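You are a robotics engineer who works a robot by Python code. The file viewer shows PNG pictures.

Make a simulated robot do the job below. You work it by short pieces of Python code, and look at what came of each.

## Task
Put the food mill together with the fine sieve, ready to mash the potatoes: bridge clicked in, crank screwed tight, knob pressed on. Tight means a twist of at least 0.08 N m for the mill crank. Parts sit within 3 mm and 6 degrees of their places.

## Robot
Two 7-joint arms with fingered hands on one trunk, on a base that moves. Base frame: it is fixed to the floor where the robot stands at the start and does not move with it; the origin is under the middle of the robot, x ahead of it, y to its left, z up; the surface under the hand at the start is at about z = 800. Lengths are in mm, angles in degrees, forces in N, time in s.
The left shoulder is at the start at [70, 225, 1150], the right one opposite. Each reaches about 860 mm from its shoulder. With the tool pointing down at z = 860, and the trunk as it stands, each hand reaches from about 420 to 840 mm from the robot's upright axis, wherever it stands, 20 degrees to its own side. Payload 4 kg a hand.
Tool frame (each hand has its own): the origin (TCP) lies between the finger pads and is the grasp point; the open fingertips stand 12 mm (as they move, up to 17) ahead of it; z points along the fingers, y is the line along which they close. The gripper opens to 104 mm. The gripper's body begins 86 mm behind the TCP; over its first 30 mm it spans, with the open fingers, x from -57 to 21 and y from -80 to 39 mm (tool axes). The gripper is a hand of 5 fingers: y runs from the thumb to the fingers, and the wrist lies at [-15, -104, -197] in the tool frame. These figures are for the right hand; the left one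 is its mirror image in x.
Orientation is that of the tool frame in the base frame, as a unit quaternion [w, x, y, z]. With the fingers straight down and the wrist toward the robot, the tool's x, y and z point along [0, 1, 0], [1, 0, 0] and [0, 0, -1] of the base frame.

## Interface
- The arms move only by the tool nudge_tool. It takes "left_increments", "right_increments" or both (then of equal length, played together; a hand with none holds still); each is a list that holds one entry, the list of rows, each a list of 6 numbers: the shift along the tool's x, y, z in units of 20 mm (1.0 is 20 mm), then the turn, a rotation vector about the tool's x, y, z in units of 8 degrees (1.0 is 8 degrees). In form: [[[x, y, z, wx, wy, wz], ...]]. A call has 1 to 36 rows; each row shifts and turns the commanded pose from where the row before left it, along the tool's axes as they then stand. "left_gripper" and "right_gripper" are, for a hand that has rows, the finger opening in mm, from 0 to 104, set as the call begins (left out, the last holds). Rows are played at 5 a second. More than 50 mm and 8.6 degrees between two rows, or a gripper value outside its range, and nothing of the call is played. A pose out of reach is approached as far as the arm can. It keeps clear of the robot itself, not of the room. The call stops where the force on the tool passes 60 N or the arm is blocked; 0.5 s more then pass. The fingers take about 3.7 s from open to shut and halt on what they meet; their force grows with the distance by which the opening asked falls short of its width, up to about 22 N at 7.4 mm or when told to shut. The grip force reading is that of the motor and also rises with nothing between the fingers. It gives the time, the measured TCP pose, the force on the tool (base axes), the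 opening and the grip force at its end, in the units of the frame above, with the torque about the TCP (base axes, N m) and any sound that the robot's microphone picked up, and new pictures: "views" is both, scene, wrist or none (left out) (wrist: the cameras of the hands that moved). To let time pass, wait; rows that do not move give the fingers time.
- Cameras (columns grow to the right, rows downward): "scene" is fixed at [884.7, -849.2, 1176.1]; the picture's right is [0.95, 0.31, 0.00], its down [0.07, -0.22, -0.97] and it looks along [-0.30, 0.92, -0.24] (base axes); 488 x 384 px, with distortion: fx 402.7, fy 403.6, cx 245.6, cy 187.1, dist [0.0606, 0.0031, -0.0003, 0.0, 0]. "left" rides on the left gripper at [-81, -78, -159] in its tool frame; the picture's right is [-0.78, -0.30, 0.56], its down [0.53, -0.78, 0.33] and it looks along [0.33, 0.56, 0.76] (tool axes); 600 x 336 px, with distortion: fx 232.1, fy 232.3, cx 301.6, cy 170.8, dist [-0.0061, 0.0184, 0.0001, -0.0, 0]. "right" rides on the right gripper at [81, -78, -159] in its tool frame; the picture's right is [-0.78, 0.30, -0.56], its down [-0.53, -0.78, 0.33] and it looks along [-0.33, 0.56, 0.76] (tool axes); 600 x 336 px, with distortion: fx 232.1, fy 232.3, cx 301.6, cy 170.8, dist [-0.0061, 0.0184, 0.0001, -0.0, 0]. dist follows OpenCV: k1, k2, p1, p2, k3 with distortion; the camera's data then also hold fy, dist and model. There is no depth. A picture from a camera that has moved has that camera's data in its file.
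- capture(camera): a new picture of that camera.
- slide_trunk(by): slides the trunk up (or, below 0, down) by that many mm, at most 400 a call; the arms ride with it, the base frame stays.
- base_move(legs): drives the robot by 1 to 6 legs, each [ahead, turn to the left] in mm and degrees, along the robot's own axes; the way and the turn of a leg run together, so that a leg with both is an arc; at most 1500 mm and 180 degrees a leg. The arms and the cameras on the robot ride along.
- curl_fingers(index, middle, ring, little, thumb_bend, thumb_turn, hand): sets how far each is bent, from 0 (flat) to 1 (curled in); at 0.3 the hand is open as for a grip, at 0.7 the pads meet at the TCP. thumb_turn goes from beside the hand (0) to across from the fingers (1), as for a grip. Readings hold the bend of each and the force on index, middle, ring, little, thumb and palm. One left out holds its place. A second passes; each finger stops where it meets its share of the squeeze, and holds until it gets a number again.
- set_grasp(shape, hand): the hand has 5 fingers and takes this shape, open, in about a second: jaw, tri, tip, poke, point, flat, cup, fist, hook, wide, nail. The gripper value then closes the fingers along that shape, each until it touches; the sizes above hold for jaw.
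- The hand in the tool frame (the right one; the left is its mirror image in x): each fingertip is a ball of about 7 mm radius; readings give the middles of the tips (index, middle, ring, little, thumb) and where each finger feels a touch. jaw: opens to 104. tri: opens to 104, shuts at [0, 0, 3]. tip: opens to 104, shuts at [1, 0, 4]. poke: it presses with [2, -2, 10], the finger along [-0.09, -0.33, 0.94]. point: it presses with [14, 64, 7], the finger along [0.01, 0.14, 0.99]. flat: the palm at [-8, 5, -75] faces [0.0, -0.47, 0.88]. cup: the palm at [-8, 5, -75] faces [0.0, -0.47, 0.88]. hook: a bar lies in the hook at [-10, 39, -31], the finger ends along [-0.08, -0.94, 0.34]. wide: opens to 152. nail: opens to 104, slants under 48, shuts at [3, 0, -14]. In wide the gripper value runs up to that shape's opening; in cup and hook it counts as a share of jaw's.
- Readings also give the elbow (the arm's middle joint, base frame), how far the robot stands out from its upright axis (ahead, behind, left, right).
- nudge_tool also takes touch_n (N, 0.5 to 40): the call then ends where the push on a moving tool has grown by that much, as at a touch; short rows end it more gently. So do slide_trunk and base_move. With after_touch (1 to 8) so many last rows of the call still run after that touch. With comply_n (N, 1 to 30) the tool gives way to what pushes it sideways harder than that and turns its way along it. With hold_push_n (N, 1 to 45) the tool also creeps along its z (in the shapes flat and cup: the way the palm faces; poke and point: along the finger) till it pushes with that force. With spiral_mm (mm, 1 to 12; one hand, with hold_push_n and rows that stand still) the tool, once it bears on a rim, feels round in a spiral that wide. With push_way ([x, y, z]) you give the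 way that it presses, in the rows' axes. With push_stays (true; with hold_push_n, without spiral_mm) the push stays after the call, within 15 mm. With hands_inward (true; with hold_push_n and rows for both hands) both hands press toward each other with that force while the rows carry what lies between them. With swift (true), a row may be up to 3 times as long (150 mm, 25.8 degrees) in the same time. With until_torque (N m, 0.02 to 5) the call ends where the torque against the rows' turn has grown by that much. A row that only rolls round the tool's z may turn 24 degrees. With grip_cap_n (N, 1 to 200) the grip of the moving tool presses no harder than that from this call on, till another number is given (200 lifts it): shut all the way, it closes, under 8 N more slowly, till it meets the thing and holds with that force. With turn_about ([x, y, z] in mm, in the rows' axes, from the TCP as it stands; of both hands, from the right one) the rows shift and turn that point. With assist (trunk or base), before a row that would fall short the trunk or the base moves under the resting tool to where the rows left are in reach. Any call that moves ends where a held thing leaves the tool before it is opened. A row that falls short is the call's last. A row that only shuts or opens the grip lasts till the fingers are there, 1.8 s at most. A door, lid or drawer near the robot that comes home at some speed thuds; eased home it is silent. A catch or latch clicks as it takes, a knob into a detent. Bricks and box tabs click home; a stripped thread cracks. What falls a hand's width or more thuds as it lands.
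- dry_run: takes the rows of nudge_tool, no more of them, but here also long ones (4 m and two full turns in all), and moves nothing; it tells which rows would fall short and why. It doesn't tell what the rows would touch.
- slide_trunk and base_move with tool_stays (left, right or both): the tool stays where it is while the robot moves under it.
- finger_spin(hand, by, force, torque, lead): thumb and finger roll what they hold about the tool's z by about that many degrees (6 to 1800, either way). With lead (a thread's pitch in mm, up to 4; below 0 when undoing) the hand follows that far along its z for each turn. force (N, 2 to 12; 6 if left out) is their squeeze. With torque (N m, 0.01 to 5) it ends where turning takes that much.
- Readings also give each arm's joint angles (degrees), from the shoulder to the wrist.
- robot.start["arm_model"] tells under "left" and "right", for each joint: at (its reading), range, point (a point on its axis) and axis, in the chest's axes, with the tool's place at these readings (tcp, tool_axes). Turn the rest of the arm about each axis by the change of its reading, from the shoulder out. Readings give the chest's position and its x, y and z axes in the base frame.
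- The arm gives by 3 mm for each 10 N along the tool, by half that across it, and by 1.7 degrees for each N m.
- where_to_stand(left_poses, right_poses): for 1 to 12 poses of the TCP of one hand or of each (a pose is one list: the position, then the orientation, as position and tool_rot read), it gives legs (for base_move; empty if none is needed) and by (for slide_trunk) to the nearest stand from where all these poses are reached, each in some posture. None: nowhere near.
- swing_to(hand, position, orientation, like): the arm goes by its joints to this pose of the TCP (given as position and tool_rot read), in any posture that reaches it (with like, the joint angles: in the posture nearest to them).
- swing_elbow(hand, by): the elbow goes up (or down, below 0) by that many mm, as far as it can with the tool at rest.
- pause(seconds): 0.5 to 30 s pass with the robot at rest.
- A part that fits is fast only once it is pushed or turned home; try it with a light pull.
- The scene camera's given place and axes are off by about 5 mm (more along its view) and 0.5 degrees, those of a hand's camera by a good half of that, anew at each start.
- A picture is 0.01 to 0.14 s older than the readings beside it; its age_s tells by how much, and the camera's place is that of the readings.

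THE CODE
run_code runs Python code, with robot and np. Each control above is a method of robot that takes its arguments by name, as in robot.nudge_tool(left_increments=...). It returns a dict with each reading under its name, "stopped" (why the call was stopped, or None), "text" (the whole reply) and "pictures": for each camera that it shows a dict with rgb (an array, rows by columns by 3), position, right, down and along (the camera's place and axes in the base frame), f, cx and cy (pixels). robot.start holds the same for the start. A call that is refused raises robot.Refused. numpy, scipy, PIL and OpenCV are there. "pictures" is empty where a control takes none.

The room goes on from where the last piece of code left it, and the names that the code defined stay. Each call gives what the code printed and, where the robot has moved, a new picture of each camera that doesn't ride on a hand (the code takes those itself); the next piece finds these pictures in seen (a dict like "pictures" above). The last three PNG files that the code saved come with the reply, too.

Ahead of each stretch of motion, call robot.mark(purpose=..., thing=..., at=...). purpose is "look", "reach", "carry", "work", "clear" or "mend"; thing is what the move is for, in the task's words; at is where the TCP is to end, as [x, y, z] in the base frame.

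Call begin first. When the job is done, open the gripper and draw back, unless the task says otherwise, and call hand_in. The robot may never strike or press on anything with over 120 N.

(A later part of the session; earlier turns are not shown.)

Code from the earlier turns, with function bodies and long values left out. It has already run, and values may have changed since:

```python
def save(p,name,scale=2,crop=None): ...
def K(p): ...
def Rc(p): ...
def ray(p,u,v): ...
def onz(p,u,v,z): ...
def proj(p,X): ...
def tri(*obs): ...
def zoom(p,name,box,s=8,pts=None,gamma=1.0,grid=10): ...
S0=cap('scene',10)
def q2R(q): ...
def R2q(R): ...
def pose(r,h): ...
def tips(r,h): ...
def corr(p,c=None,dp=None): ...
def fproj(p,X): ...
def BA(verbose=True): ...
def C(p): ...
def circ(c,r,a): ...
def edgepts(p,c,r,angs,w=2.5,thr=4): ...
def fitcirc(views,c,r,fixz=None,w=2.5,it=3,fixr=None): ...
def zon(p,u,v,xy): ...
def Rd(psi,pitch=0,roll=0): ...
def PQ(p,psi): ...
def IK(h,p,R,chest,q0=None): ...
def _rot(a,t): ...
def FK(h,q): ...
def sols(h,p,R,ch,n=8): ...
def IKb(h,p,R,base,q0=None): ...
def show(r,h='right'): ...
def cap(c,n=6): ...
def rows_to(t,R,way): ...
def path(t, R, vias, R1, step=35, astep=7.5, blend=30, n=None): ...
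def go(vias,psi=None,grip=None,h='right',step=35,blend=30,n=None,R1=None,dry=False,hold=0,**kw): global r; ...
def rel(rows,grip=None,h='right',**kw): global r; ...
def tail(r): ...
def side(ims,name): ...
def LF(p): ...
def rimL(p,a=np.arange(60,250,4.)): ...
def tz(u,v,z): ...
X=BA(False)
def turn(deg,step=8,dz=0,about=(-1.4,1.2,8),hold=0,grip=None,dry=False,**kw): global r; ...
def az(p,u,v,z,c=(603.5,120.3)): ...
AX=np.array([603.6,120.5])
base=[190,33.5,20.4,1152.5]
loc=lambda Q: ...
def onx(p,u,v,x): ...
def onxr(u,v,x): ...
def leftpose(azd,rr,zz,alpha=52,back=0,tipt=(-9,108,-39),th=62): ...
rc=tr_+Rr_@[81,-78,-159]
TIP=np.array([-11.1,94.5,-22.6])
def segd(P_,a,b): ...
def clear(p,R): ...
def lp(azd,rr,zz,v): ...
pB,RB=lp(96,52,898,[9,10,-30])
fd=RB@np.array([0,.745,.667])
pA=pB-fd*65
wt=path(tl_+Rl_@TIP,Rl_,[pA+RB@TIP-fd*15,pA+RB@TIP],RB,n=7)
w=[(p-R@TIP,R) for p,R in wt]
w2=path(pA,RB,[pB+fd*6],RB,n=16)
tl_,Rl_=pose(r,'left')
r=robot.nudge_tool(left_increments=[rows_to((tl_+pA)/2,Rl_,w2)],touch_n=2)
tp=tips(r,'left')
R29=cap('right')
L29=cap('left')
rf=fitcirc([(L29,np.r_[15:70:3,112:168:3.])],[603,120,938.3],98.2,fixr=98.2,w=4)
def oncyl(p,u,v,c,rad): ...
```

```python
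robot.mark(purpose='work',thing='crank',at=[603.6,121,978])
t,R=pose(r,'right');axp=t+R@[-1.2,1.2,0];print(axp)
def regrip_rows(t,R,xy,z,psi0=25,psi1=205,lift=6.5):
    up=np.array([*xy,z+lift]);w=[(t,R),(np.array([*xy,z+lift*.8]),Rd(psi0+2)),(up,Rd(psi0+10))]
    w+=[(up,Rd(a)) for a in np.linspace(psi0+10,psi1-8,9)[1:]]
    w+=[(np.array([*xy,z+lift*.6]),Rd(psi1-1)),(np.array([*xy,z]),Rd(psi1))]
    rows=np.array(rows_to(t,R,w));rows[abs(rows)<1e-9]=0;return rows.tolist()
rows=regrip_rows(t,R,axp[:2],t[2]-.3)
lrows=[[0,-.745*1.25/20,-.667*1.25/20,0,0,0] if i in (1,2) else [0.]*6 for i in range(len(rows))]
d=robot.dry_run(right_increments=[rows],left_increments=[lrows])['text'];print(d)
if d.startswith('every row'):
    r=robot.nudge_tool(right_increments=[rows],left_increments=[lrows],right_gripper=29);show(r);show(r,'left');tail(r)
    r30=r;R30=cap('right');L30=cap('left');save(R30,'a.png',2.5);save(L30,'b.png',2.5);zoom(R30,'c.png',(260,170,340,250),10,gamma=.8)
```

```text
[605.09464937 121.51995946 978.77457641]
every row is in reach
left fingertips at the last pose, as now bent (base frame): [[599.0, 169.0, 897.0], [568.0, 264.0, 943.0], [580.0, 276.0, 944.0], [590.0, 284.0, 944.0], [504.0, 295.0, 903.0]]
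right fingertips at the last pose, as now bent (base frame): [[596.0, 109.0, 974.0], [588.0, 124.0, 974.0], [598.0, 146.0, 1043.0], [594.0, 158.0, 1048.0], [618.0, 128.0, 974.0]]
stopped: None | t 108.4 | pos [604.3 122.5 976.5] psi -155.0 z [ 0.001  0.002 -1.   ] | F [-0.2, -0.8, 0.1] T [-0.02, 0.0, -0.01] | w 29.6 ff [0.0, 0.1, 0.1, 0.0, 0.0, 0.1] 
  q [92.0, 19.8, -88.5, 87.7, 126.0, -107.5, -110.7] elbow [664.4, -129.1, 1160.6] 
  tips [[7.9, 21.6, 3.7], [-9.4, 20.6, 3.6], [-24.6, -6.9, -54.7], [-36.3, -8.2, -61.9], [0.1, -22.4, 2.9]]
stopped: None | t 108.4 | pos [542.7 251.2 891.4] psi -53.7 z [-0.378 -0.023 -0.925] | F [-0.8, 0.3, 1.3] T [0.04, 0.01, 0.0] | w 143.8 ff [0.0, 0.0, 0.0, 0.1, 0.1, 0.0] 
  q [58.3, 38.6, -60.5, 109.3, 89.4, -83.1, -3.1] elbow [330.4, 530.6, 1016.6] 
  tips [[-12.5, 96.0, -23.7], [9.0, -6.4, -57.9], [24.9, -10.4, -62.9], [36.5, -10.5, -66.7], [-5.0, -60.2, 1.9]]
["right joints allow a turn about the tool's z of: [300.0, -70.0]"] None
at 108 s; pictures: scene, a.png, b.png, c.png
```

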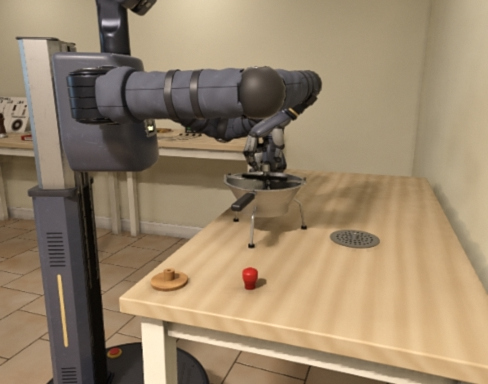

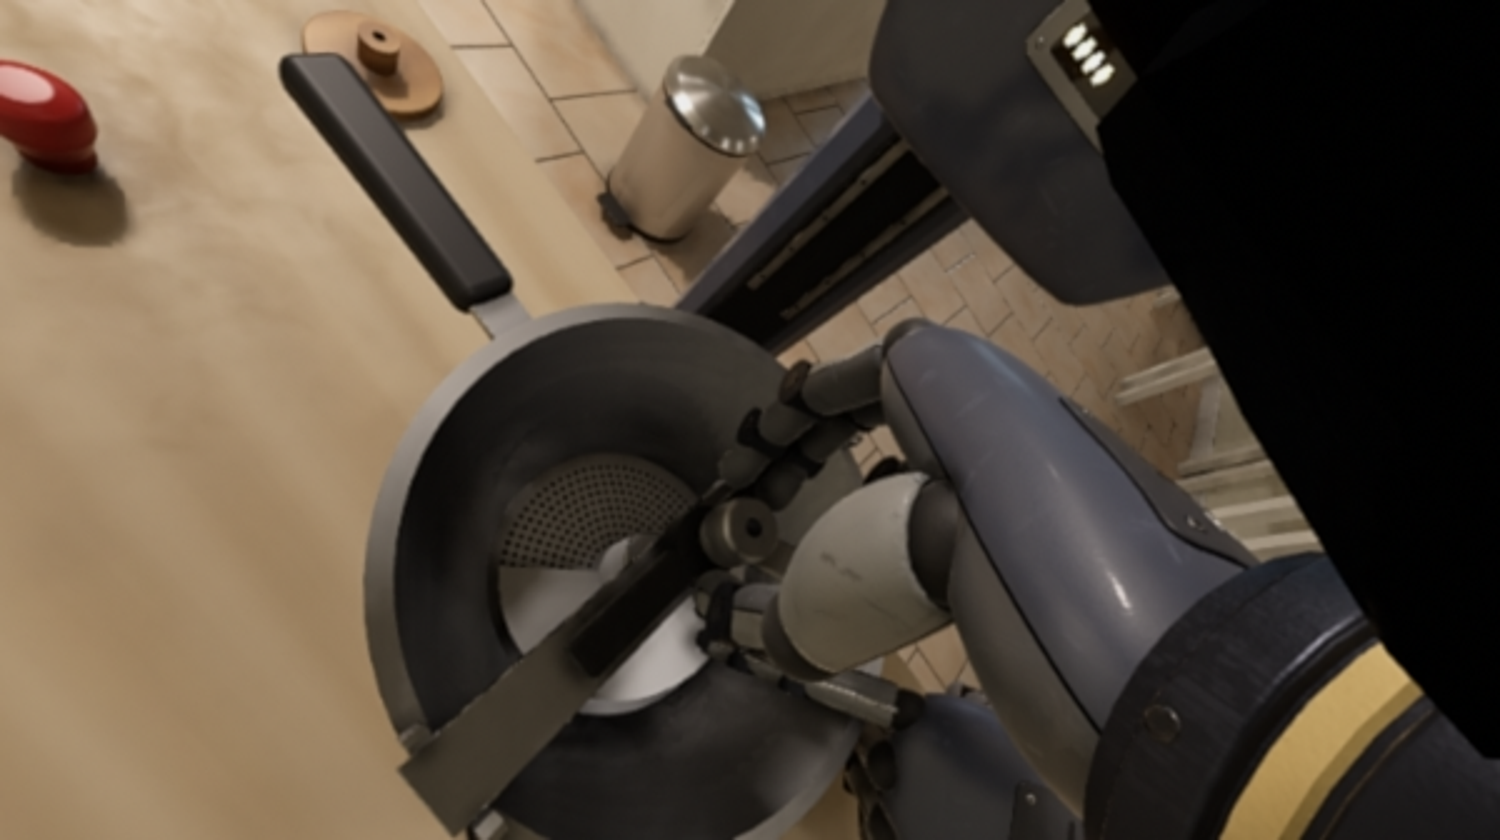

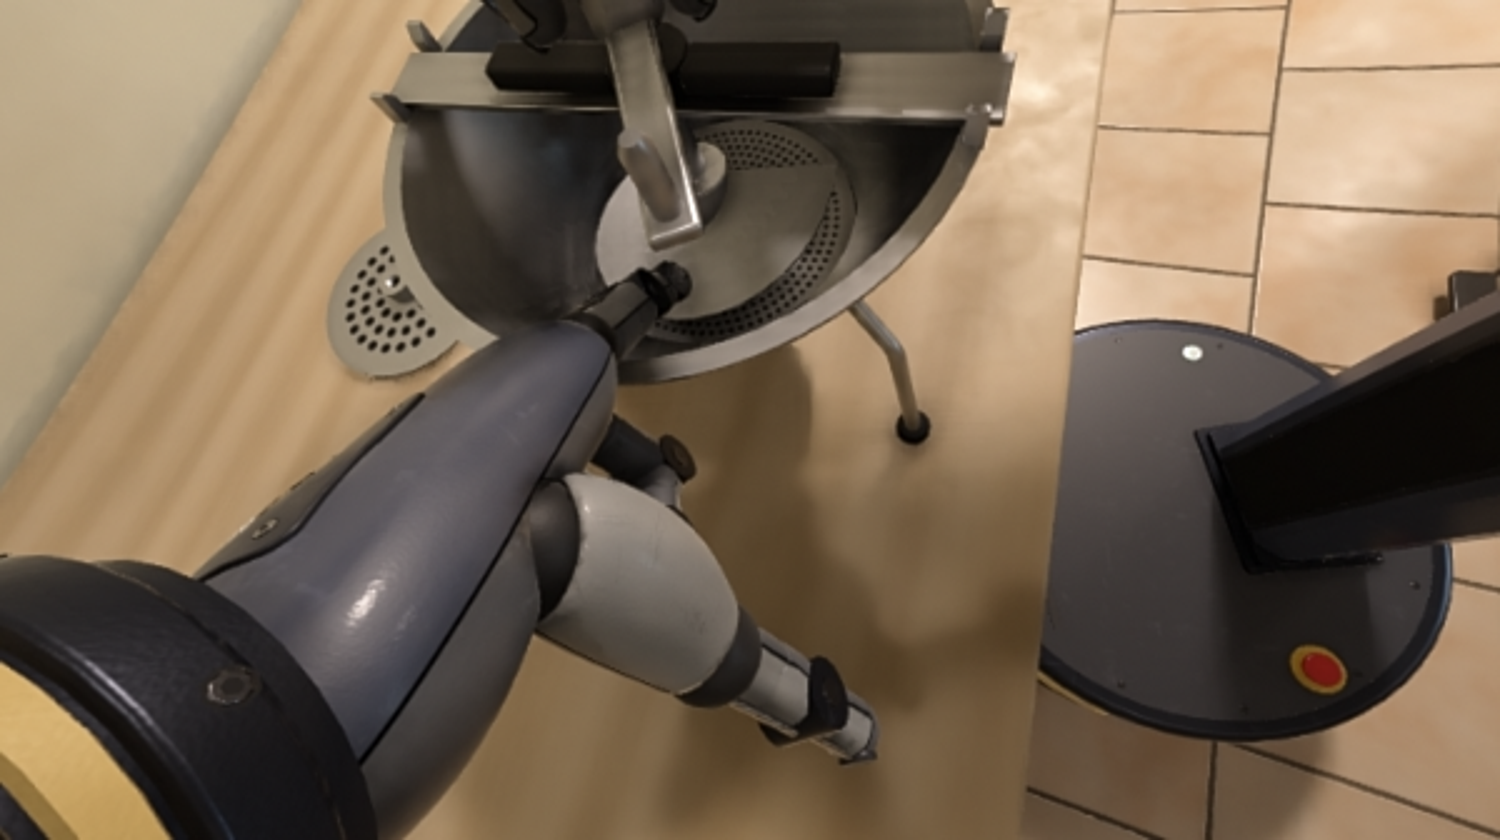

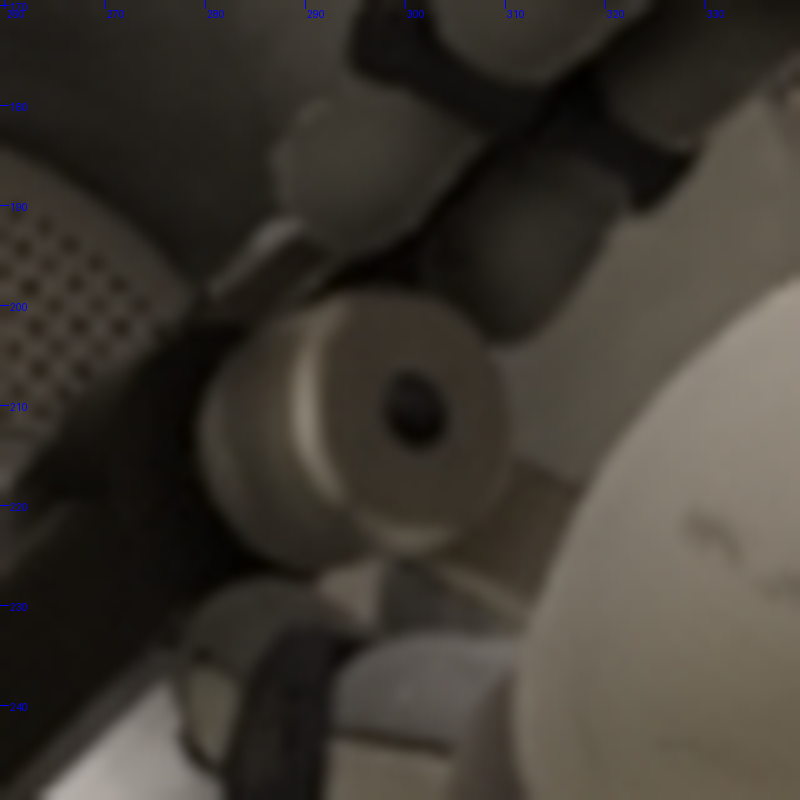

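```python
print(tz(301,210.5,-3))
rel([[-.3,-.5,0]],grip=8)
turn(180,step=12,about=(-.6,.4,8),hold_push_n=2,until_torque=0.13);show(r,'left')
r31=r;R31=cap('right');L31=cap('left');save(R31,'a.png',2.5);zoom(L31,'b.png',(150,0,420,170),5,gamma=.8);zoom(R31,'c.png',(260,170,340,250),10,gamma=.8)
```

```text
[-2.13325401  0.87382889 -3.        ]
stopped: None | t 109.7 | pos [604.1 122.5 976.2] psi -155.1 z [-0.001  0.003 -1.   ] | F [0.1, 0.4, -0.3] T [0.04, 0.04, -0.04] | w 13.6 ff [8.8, 10.7, 0.0, 0.1, 18.4, 0.1] 
  q [92.1, 19.9, -89.4, 87.7, 126.2, -106.8, -111.1] elbow [663.1, -128.6, 1165.2] 
  tips [[9.9, 12.5, 4.2], [-9.4, 14.3, 4.0], [-26.1, -7.0, -60.1], [-35.6, -8.0, -67.5], [-0.6, -14.3, 1.6]]
stopped: None | t 113.2 | pos [603.1 122.7 976.1] psi 25.1 z [ 0.003  0.001 -1.   ] | F [-1.0, -2.3, 1.7] T [0.01, -0.04, -0.01] | w 14.3 ff [7.3, 8.9, 0.1, 0.1, 16.1, 0.1] 
  q [98.5, 33.6, -93.9, 134.8, 58.7, -90.2, 97.4] elbow [658.7, -209.4, 1195.3] 
  tips [[8.9, 12.2, 3.3], [-9.4, 13.0, 4.2], [-25.5, -4.6, -65.6], [-36.7, -5.3, -70.1], [-0.1, -15.0, 1.7]]
["right joints allow a turn about the tool's z of: [120.0, -250.0]"] None
stopped: None | t 113.2 | pos [543.2 250.3 890.9] psi -53.7 z [-0.378 -0.023 -0.925] | F [-0.5, -0.3, 0.2] T [0.01, 0.0, -0.01] | w 143.7 ff [0.1, 0.1, 0.1, 0.0, 0.0, 0.0] 
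  q [58.0, 38.6, -60.7, 109.1, 89.1, -82.8, -3.4] elbow [330.1, 531.6, 1018.7] 
  tips [[-11.9, 96.7, -24.8], [9.0, -6.4, -57.9], [24.9, -10.4, -62.9], [36.5, -10.5, -66.7], [-5.0, -60.2, 1.9]]
at 113 s; pictures: scene, a.png, b.png, c.png
```

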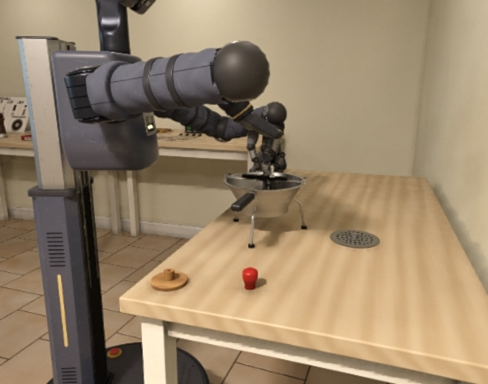

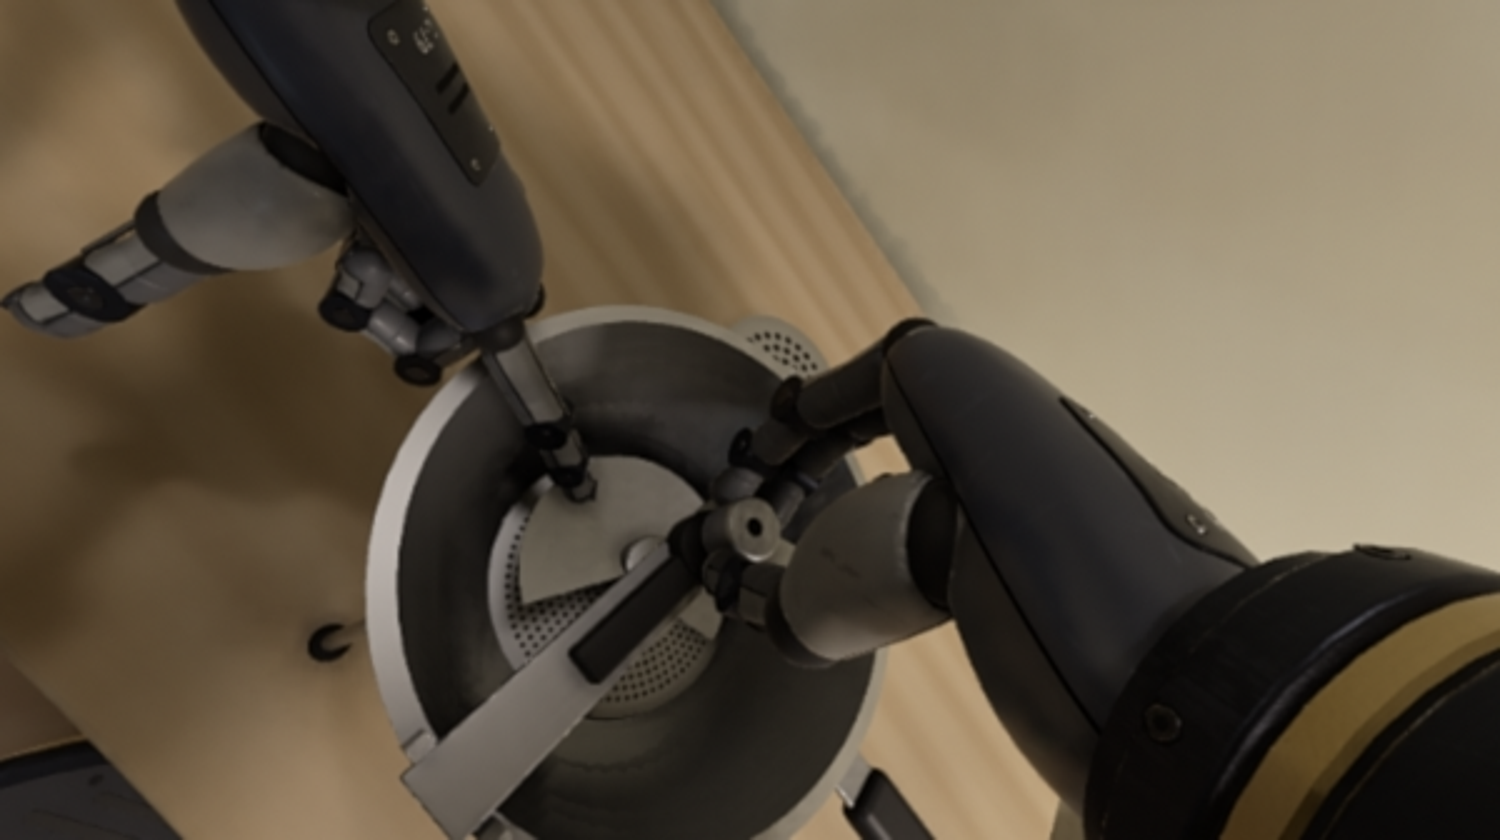

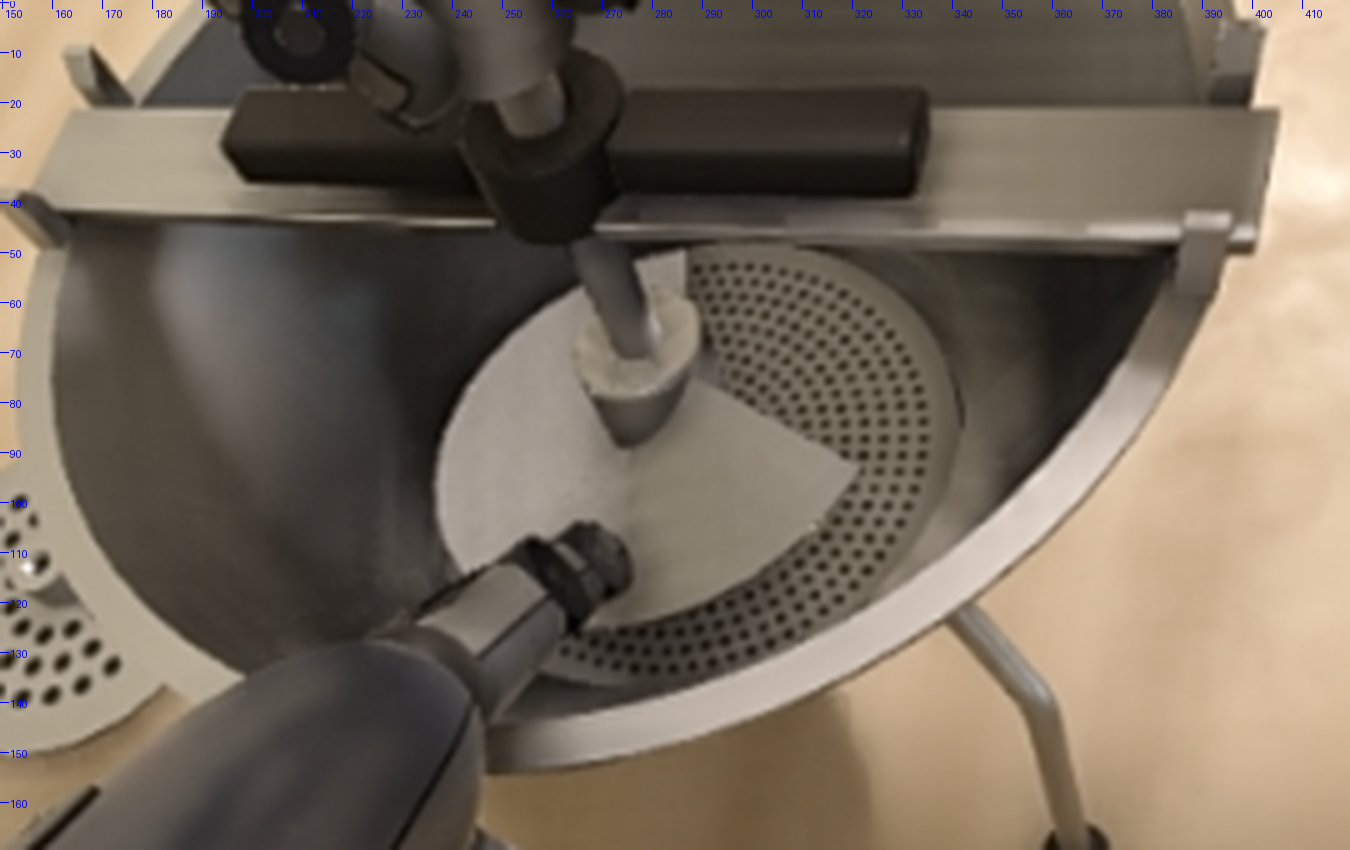

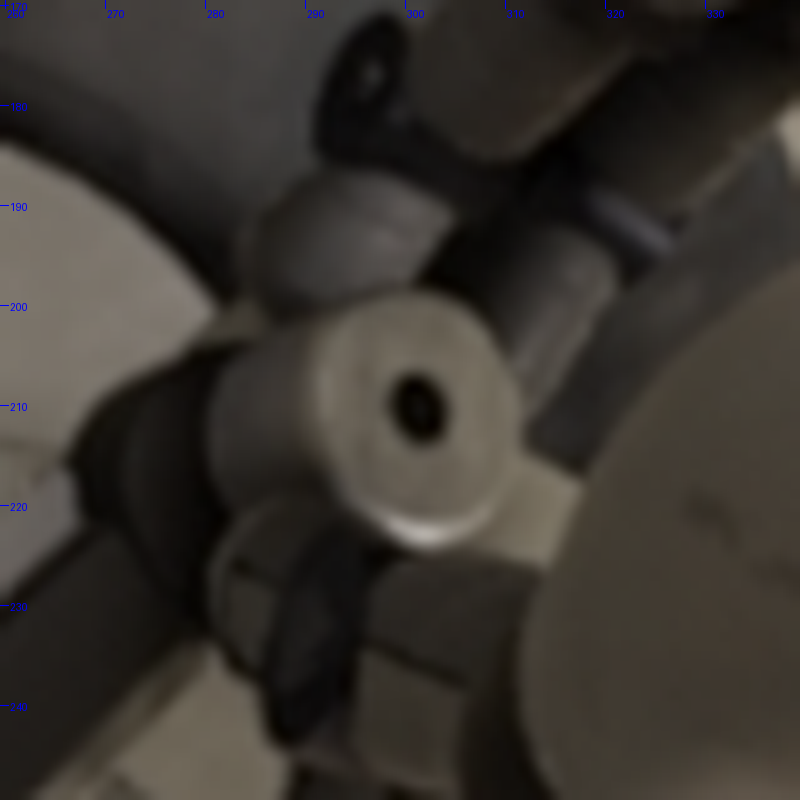

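```python
def stroke(dxy=(0,0),dz=.5,tq=.13,step=12,lift=8):
    global r
    t=np.array([0,0,0.]);rows=regrip_rows(t,Rd(25),np.array(dxy),dz,lift=lift)
    r=robot.nudge_tool(right_increments=[rows],right_gripper=29);show(r)
    if r['stopped']: return
    rel([[0,0,0]],grip=8)
    turn(180,step=step,about=(0,0,8),hold_push_n=2,until_torque=tq);show(r,'left')
print('high end',az(C(L31),321.5,92,901))
stroke((-.2,-.5))
r32=r;R32=cap('right');L32=cap('left');save(R32,'a.png',2.5);side([zoom(p,None,(200,0,350,150),6,gamma=.8) for p in (L30,L32)],'b.png')
```

```text
high end (156.5, 57.0)
stopped: None | t 117.1 | pos [603.2 122.9 974.8] psi -154.9 z [-0.008 -0.002 -1.   ] | F [-0.1, -0.6, 0.3] T [0.0, 0.02, 0.02] | w 30.9 ff [0.0, 0.0, 0.1, 0.0, 0.0, 0.0] 
  q [93.4, 19.8, -91.2, 87.7, 127.6, -105.8, -111.8] elbow [663.2, -129.0, 1171.8] 
  tips [[9.3, 22.2, 3.5], [-8.1, 22.2, 4.4], [-25.4, -6.8, -54.7], [-35.5, -7.8, -62.1], [-0.1, -23.1, 2.6]]
stopped: None | t 118.6 | pos [603.3 122.6 974.4] psi -155.1 z [-0.008 -0.002 -1.   ] | F [-0.6, 0.1, 0.3] T [0.0, 0.02, -0.01] | w 14.5 ff [8.2, 8.4, 0.1, 0.1, 17.2, 0.1] 
  q [93.3, 19.8, -91.2, 87.7, 127.5, -105.8, -111.7] elbow [663.2, -129.0, 1171.8] 
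  tips [[8.2, 12.7, 5.1], [-9.5, 10.7, 2.6], [-25.2, -6.7, -60.1], [-35.7, -7.3, -66.3], [0.1, -14.6, 1.5]]
stopped: None | t 122.1 | pos [603.7 121.6 974.6] psi 25.1 z [ 0.011  0.007 -1.   ] | F [2.4, -2.7, 2.8] T [-0.01, -0.04, 0.01] | w 14.3 ff [7.3, 10.9, 0.0, 0.0, 16.1, 0.0] 
  q [100.1, 33.7, -95.8, 135.4, 58.2, -89.0, 98.7] elbow [655.7, -210.0, 1202.8] 
  tips [[8.9, 13.3, 2.7], [-8.8, 11.6, 3.6], [-25.5, -4.1, -65.6], [-37.5, -6.1, -70.4], [-1.5, -14.1, 2.5]]
["right joints allow a turn about the tool's z of: [80.0, -250.0]"] None
stopped: None | t 122.1 | pos [542.8 250.4 891.3] psi -53.7 z [-0.376 -0.031 -0.926] | F [-1.0, 0.8, 1.7] T [-0.12, -0.08, 0.01] | w 143.3 ff [1.5, 0.1, 0.1, 0.0, 0.0, 0.0] 
  q [57.9, 38.8, -60.4, 109.3, 89.3, -82.7, -3.4] elbow [329.5, 531.3, 1016.9] 
  tips [[-11.1, 96.2, -23.9], [9.0, -6.4, -57.9], [24.9, -10.4, -62.9], [36.5, -10.5, -66.7], [-5.0, -60.2, 1.9]]
at 122 s; pictures: scene, a.png, b.png
```

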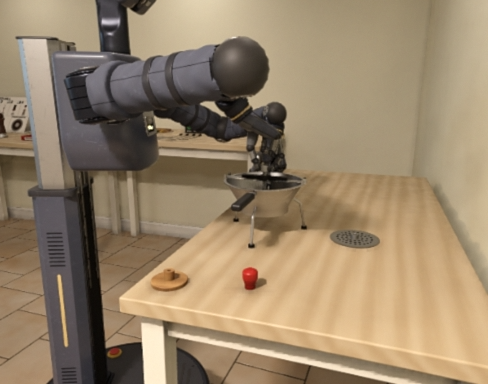

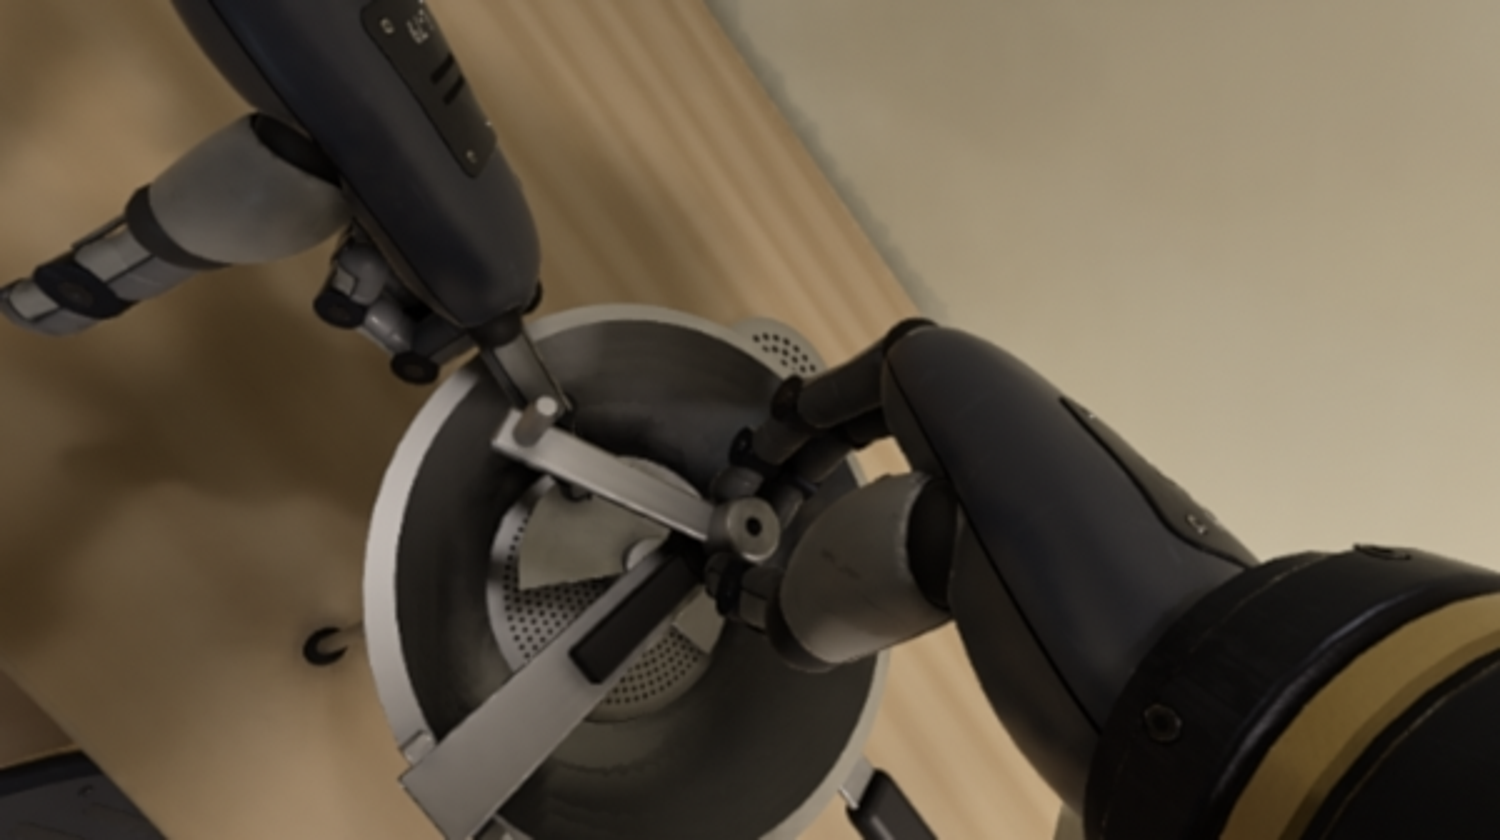

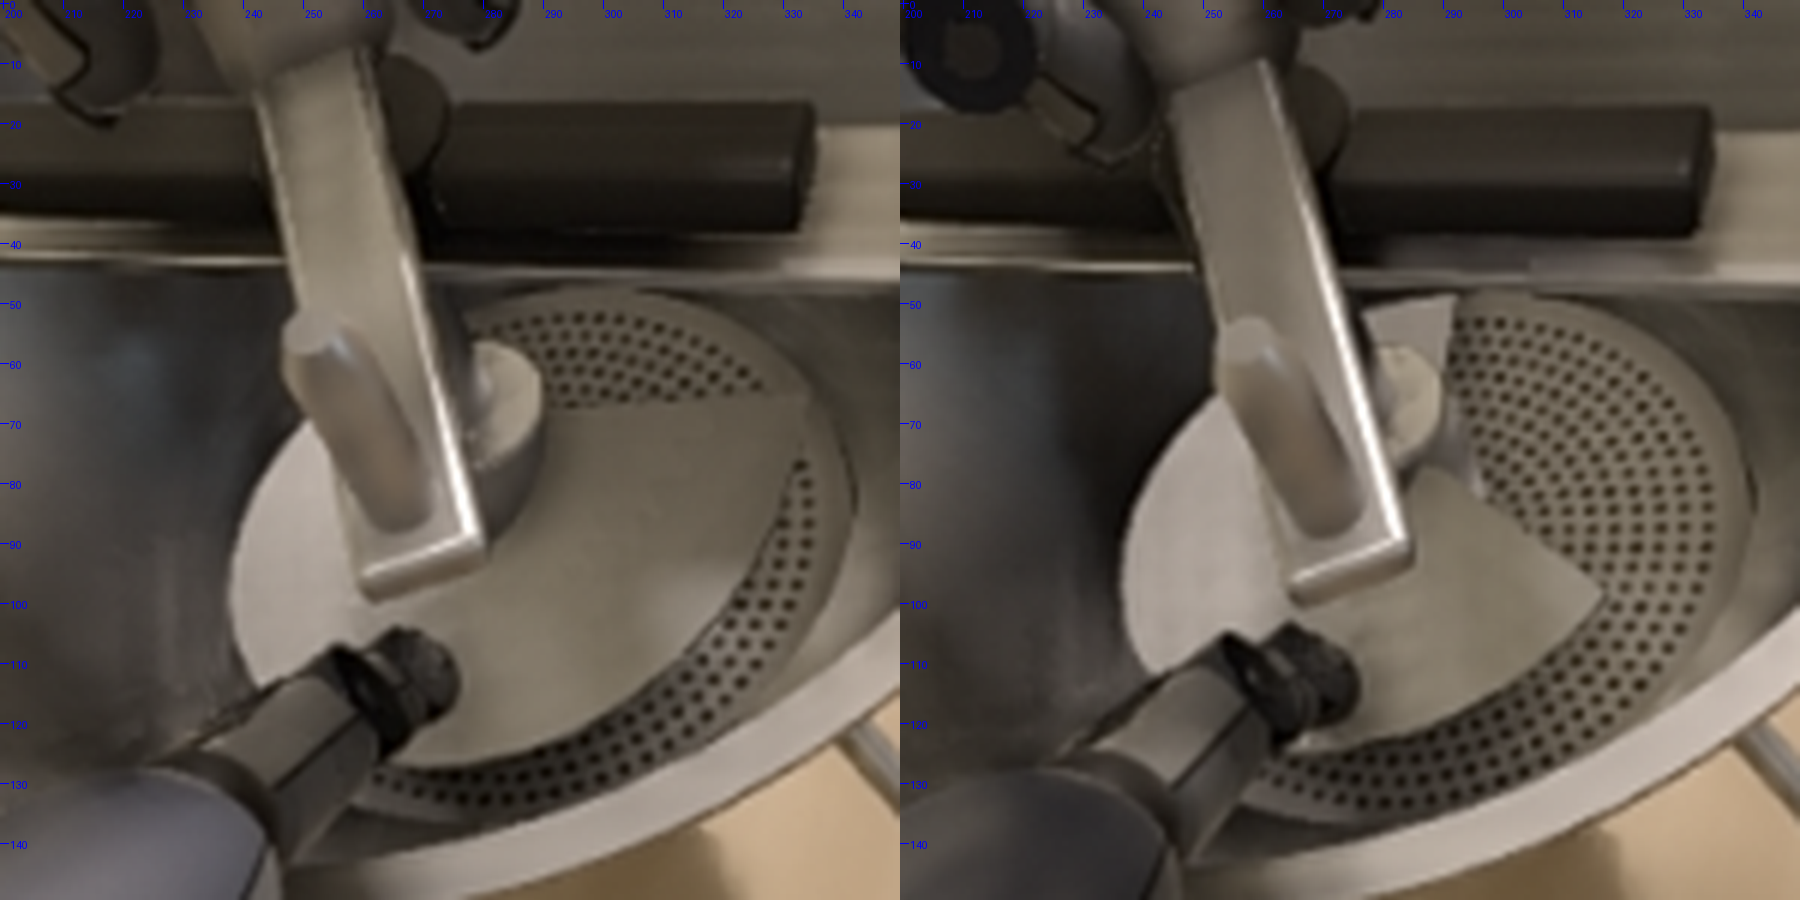

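```python
def stroke(dxy=None,dz=1.2,tq=.13,step=12,lift=8):
    global r
    t,R=pose(r,'right');F=np.array(r['right_contact_force'])
    if dxy is None: dxy=np.clip(F[:2]*.25,-.8,.8)
    rows=regrip_rows(np.zeros(3),R,np.array(dxy),dz,lift=lift)
    r=robot.nudge_tool(right_increments=[rows],right_gripper=29);show(r)
    if r['stopped']: return
    rel([[0,0,0]],grip=8)
    a=dict(right_increments=[[[0,0,0,0,0,step/8]]*int(round(180/step))],hold_push_n=1.5,until_torque=tq)
    r=robot.nudge_tool(**a);show(r);tail(r);show(r,'left')
stroke(dz=2)
r33=r;R33=cap('right');L33=cap('left');save(R33,'a.png',2.5);side([zoom(p,None,(200,0,350,150),6,gamma=.8) for p in (L31,L33)],'b.png')
```

```text
stopped: None | t 126.0 | pos [602.9 122.6 976.6] psi -155.0 z [-0.002 -0.006 -1.   ] | F [-0.1, 0.4, 0.6] T [-0.04, 0.01, 0.01] | w 27.6 ff [0.0, 0.0, 0.0, 0.1, 0.0, 0.1] 
  q [94.0, 19.8, -92.0, 88.0, 127.8, -105.4, -111.9] elbow [663.4, -130.9, 1175.0] 
  tips [[7.7, 20.9, 4.0], [-8.9, 21.0, 3.9], [-25.4, -6.9, -53.9], [-35.8, -8.9, -62.0], [-0.1, -21.9, 3.3]]
stopped: None | t 127.2 | pos [603.9 122.  974.7] psi -155.1 z [-0.002 -0.006 -1.   ] | F [1.1, -0.7, 0.5] T [-0.05, 0.0, 0.05] | w 14.2 ff [7.8, 8.3, 0.1, 0.0, 17.5, 0.0] 
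  q [93.9, 19.8, -92.0, 87.8, 127.7, -105.4, -111.8] elbow [663.5, -128.3, 1173.7] 
  tips [[8.1, 12.5, 4.2], [-10.1, 13.0, 3.0], [-24.6, -6.5, -58.5], [-35.8, -7.9, -64.6], [-0.6, -15.0, 1.3]]
stopped: None | t 130.7 | pos [603.  121.7 973.5] psi 24.9 z [ 0.006 -0.002 -1.   ] | F [-0.2, 1.1, 1.4] T [-0.01, -0.03, 0.04] | w 14.0 ff [9.7, 10.9, 0.0, 0.1, 16.4, 0.1] 
  q [101.8, 33.7, -97.4, 135.1, 59.4, -87.6, 99.1] elbow [654.0, -209.5, 1209.7] 
  tips [[8.3, 12.9, 4.3], [-7.9, 12.9, 2.9], [-24.8, -3.5, -65.8], [-37.3, -5.9, -71.7], [-0.2, -15.4, 3.5]]
["right joints allow a turn about the tool's z of: [80.0, -250.0]"] None
stopped: None | t 130.7 | pos [542.5 251.1 892. ] psi -53.8 z [-0.371 -0.033 -0.928] | F [0.2, -0.9, 4.3] T [-0.34, -0.22, 0.02] | w 141.7 ff [3.9, 0.0, 0.0, 0.0, 0.0, 0.0] 
  q [57.9, 38.8, -60.3, 109.4, 89.4, -82.5, -3.5] elbow [326.0, 526.9, 1015.4] 
  tips [[-11.8, 95.0, -21.9], [9.0, -6.4, -57.9], [24.9, -10.4, -62.9], [36.5, -10.5, -66.7], [-5.0, -60.2, 1.9]]
at 131 s; pictures: scene, a.png, b.png
```

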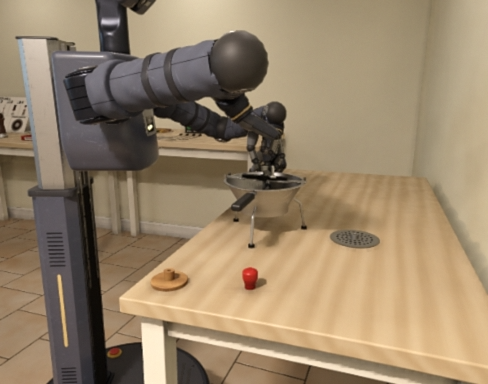

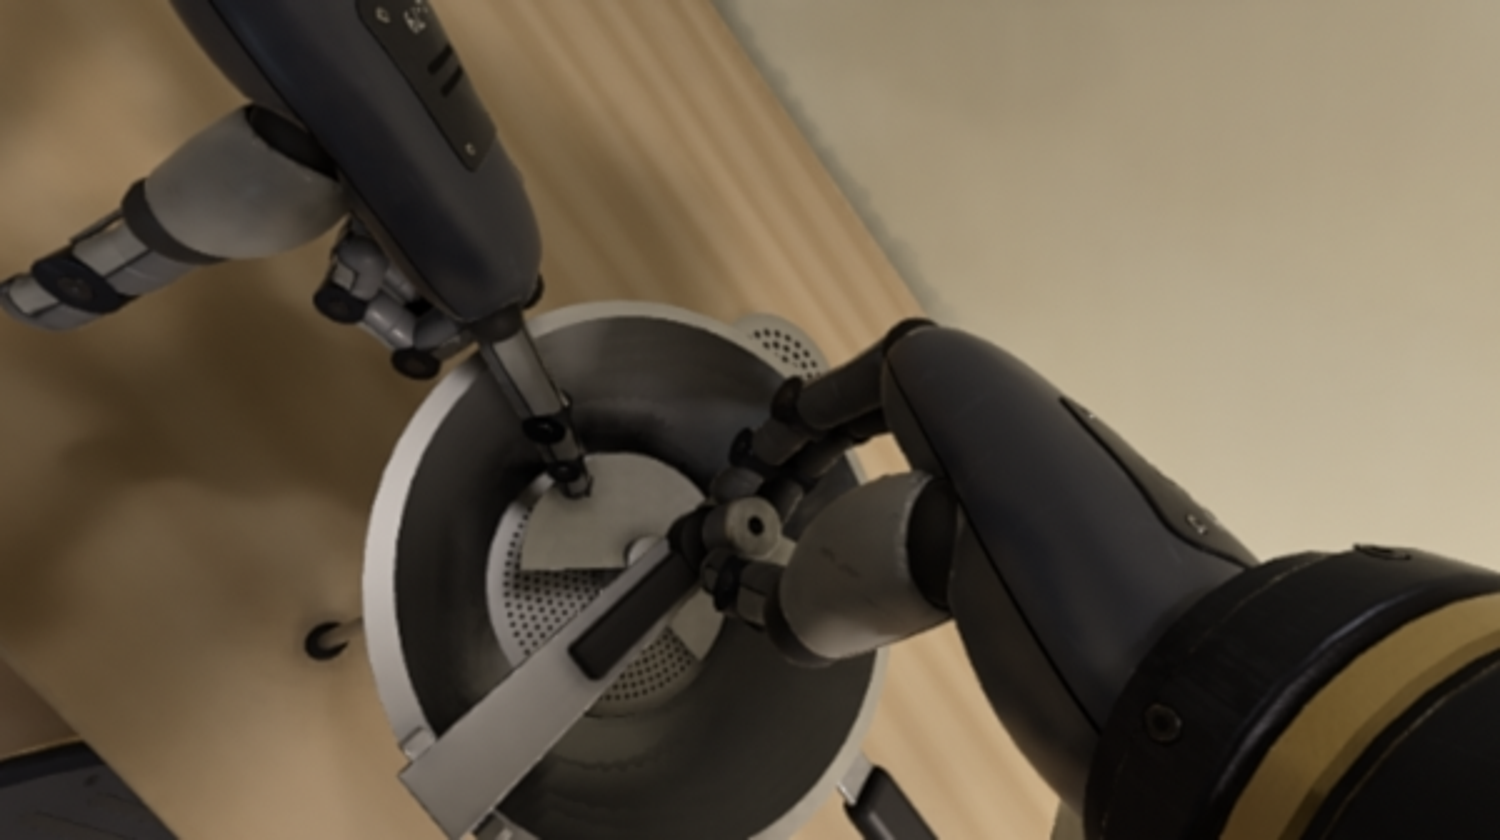

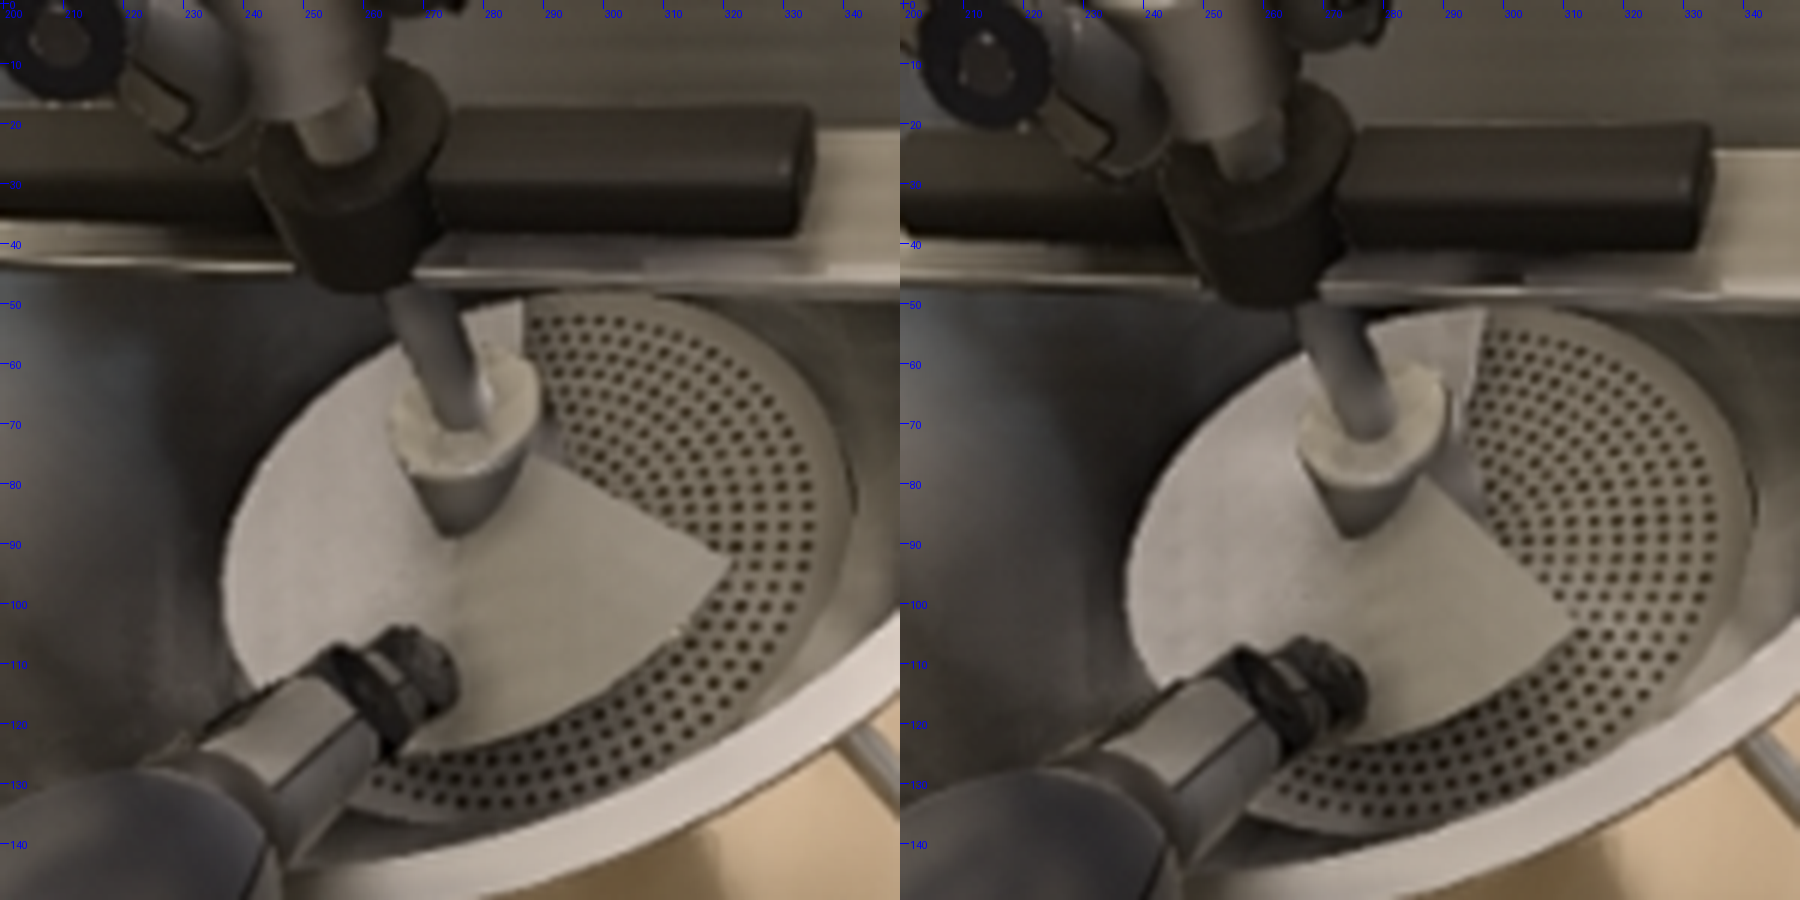

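```python
print('high end',az(C(L33),312.5,104,901))
stroke(dz=1.8,step=10)
r34=r;R34=cap('right');L34=cap('left');save(R34,'a.png',2.5);side([zoom(p,None,(200,0,350,150),6,gamma=.8) for p in (L32,L34)],'b.png')
```

```text
high end (143.6, 56.2)
stopped: None | t 134.8 | pos [604.2 123.4 974.2] psi -154.8 z [-0.004 -0.007 -1.   ] | F [-0.2, 0.1, -0.5] T [-0.01, 0.01, 0.0] | w 30.7 ff [0.0, 0.0, 0.0, 0.0, 0.1, 0.0] 
  q [93.7, 19.6, -91.7, 87.6, 127.6, -105.8, -112.0] elbow [662.2, -127.1, 1171.1] 
  tips [[8.6, 21.4, 4.5], [-7.6, 21.8, 3.2], [-25.2, -7.0, -56.5], [-35.7, -9.0, -61.4], [-0.7, -22.1, 3.3]]
stopped: None | t 136.3 | pos [604.5 123.5 974. ] psi -155.0 z [-0.003 -0.005 -1.   ] | F [0.2, -0.4, 0.2] T [-0.03, 0.03, 0.02] | w 16.4 ff [4.8, 5.8, 0.1, 0.0, 10.6, 0.0] 
  q [93.6, 19.7, -91.7, 87.6, 127.5, -105.8, -112.0] elbow [664.4, -130.7, 1170.3] 
  tips [[8.7, 14.4, 4.4], [-9.0, 12.9, 3.4], [-23.7, -6.8, -60.3], [-36.6, -7.2, -66.4], [0.5, -15.0, 2.0]]
stopped: None | t 140.4 | pos [603.8 121.6 973.2] psi 25.1 z [-0.008 -0.002 -1.   ] | F [0.1, 0.1, -0.6] T [0.0, -0.01, -0.01] | w 14.5 ff [9.7, 10.0, 0.1, 0.0, 16.1, 0.0] 
  q [101.3, 33.9, -96.6, 134.7, 60.2, -87.8, 98.3] elbow [654.9, -214.4, 1206.3] 
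  tips [[8.0, 12.8, 2.9], [-9.0, 12.9, 3.4], [-24.6, -3.3, -65.8], [-37.1, -4.8, -71.5], [-0.9, -14.5, 2.6]]
["right joints allow a turn about the tool's z of: [80.0, -250.0]"] None
stopped: None | t 140.4 | pos [542.6 251.3 891.1] psi -53.8 z [-0.376 -0.035 -0.926] | F [0.2, 0.7, -0.1] T [-0.04, -0.05, 0.01] | w 146.5 ff [0.5, 0.0, 0.0, 0.1, 0.1, 0.0] 
  q [58.1, 39.0, -60.8, 109.3, 89.5, -82.3, -3.6] elbow [324.7, 532.2, 1020.0] 
  tips [[-14.0, 97.8, -26.6], [9.0, -6.4, -57.9], [24.9, -10.4, -62.9], [36.5, -10.5, -66.7], [-5.0, -60.2, 1.9]]
at 140 s; pictures: scene, a.png, b.png
```

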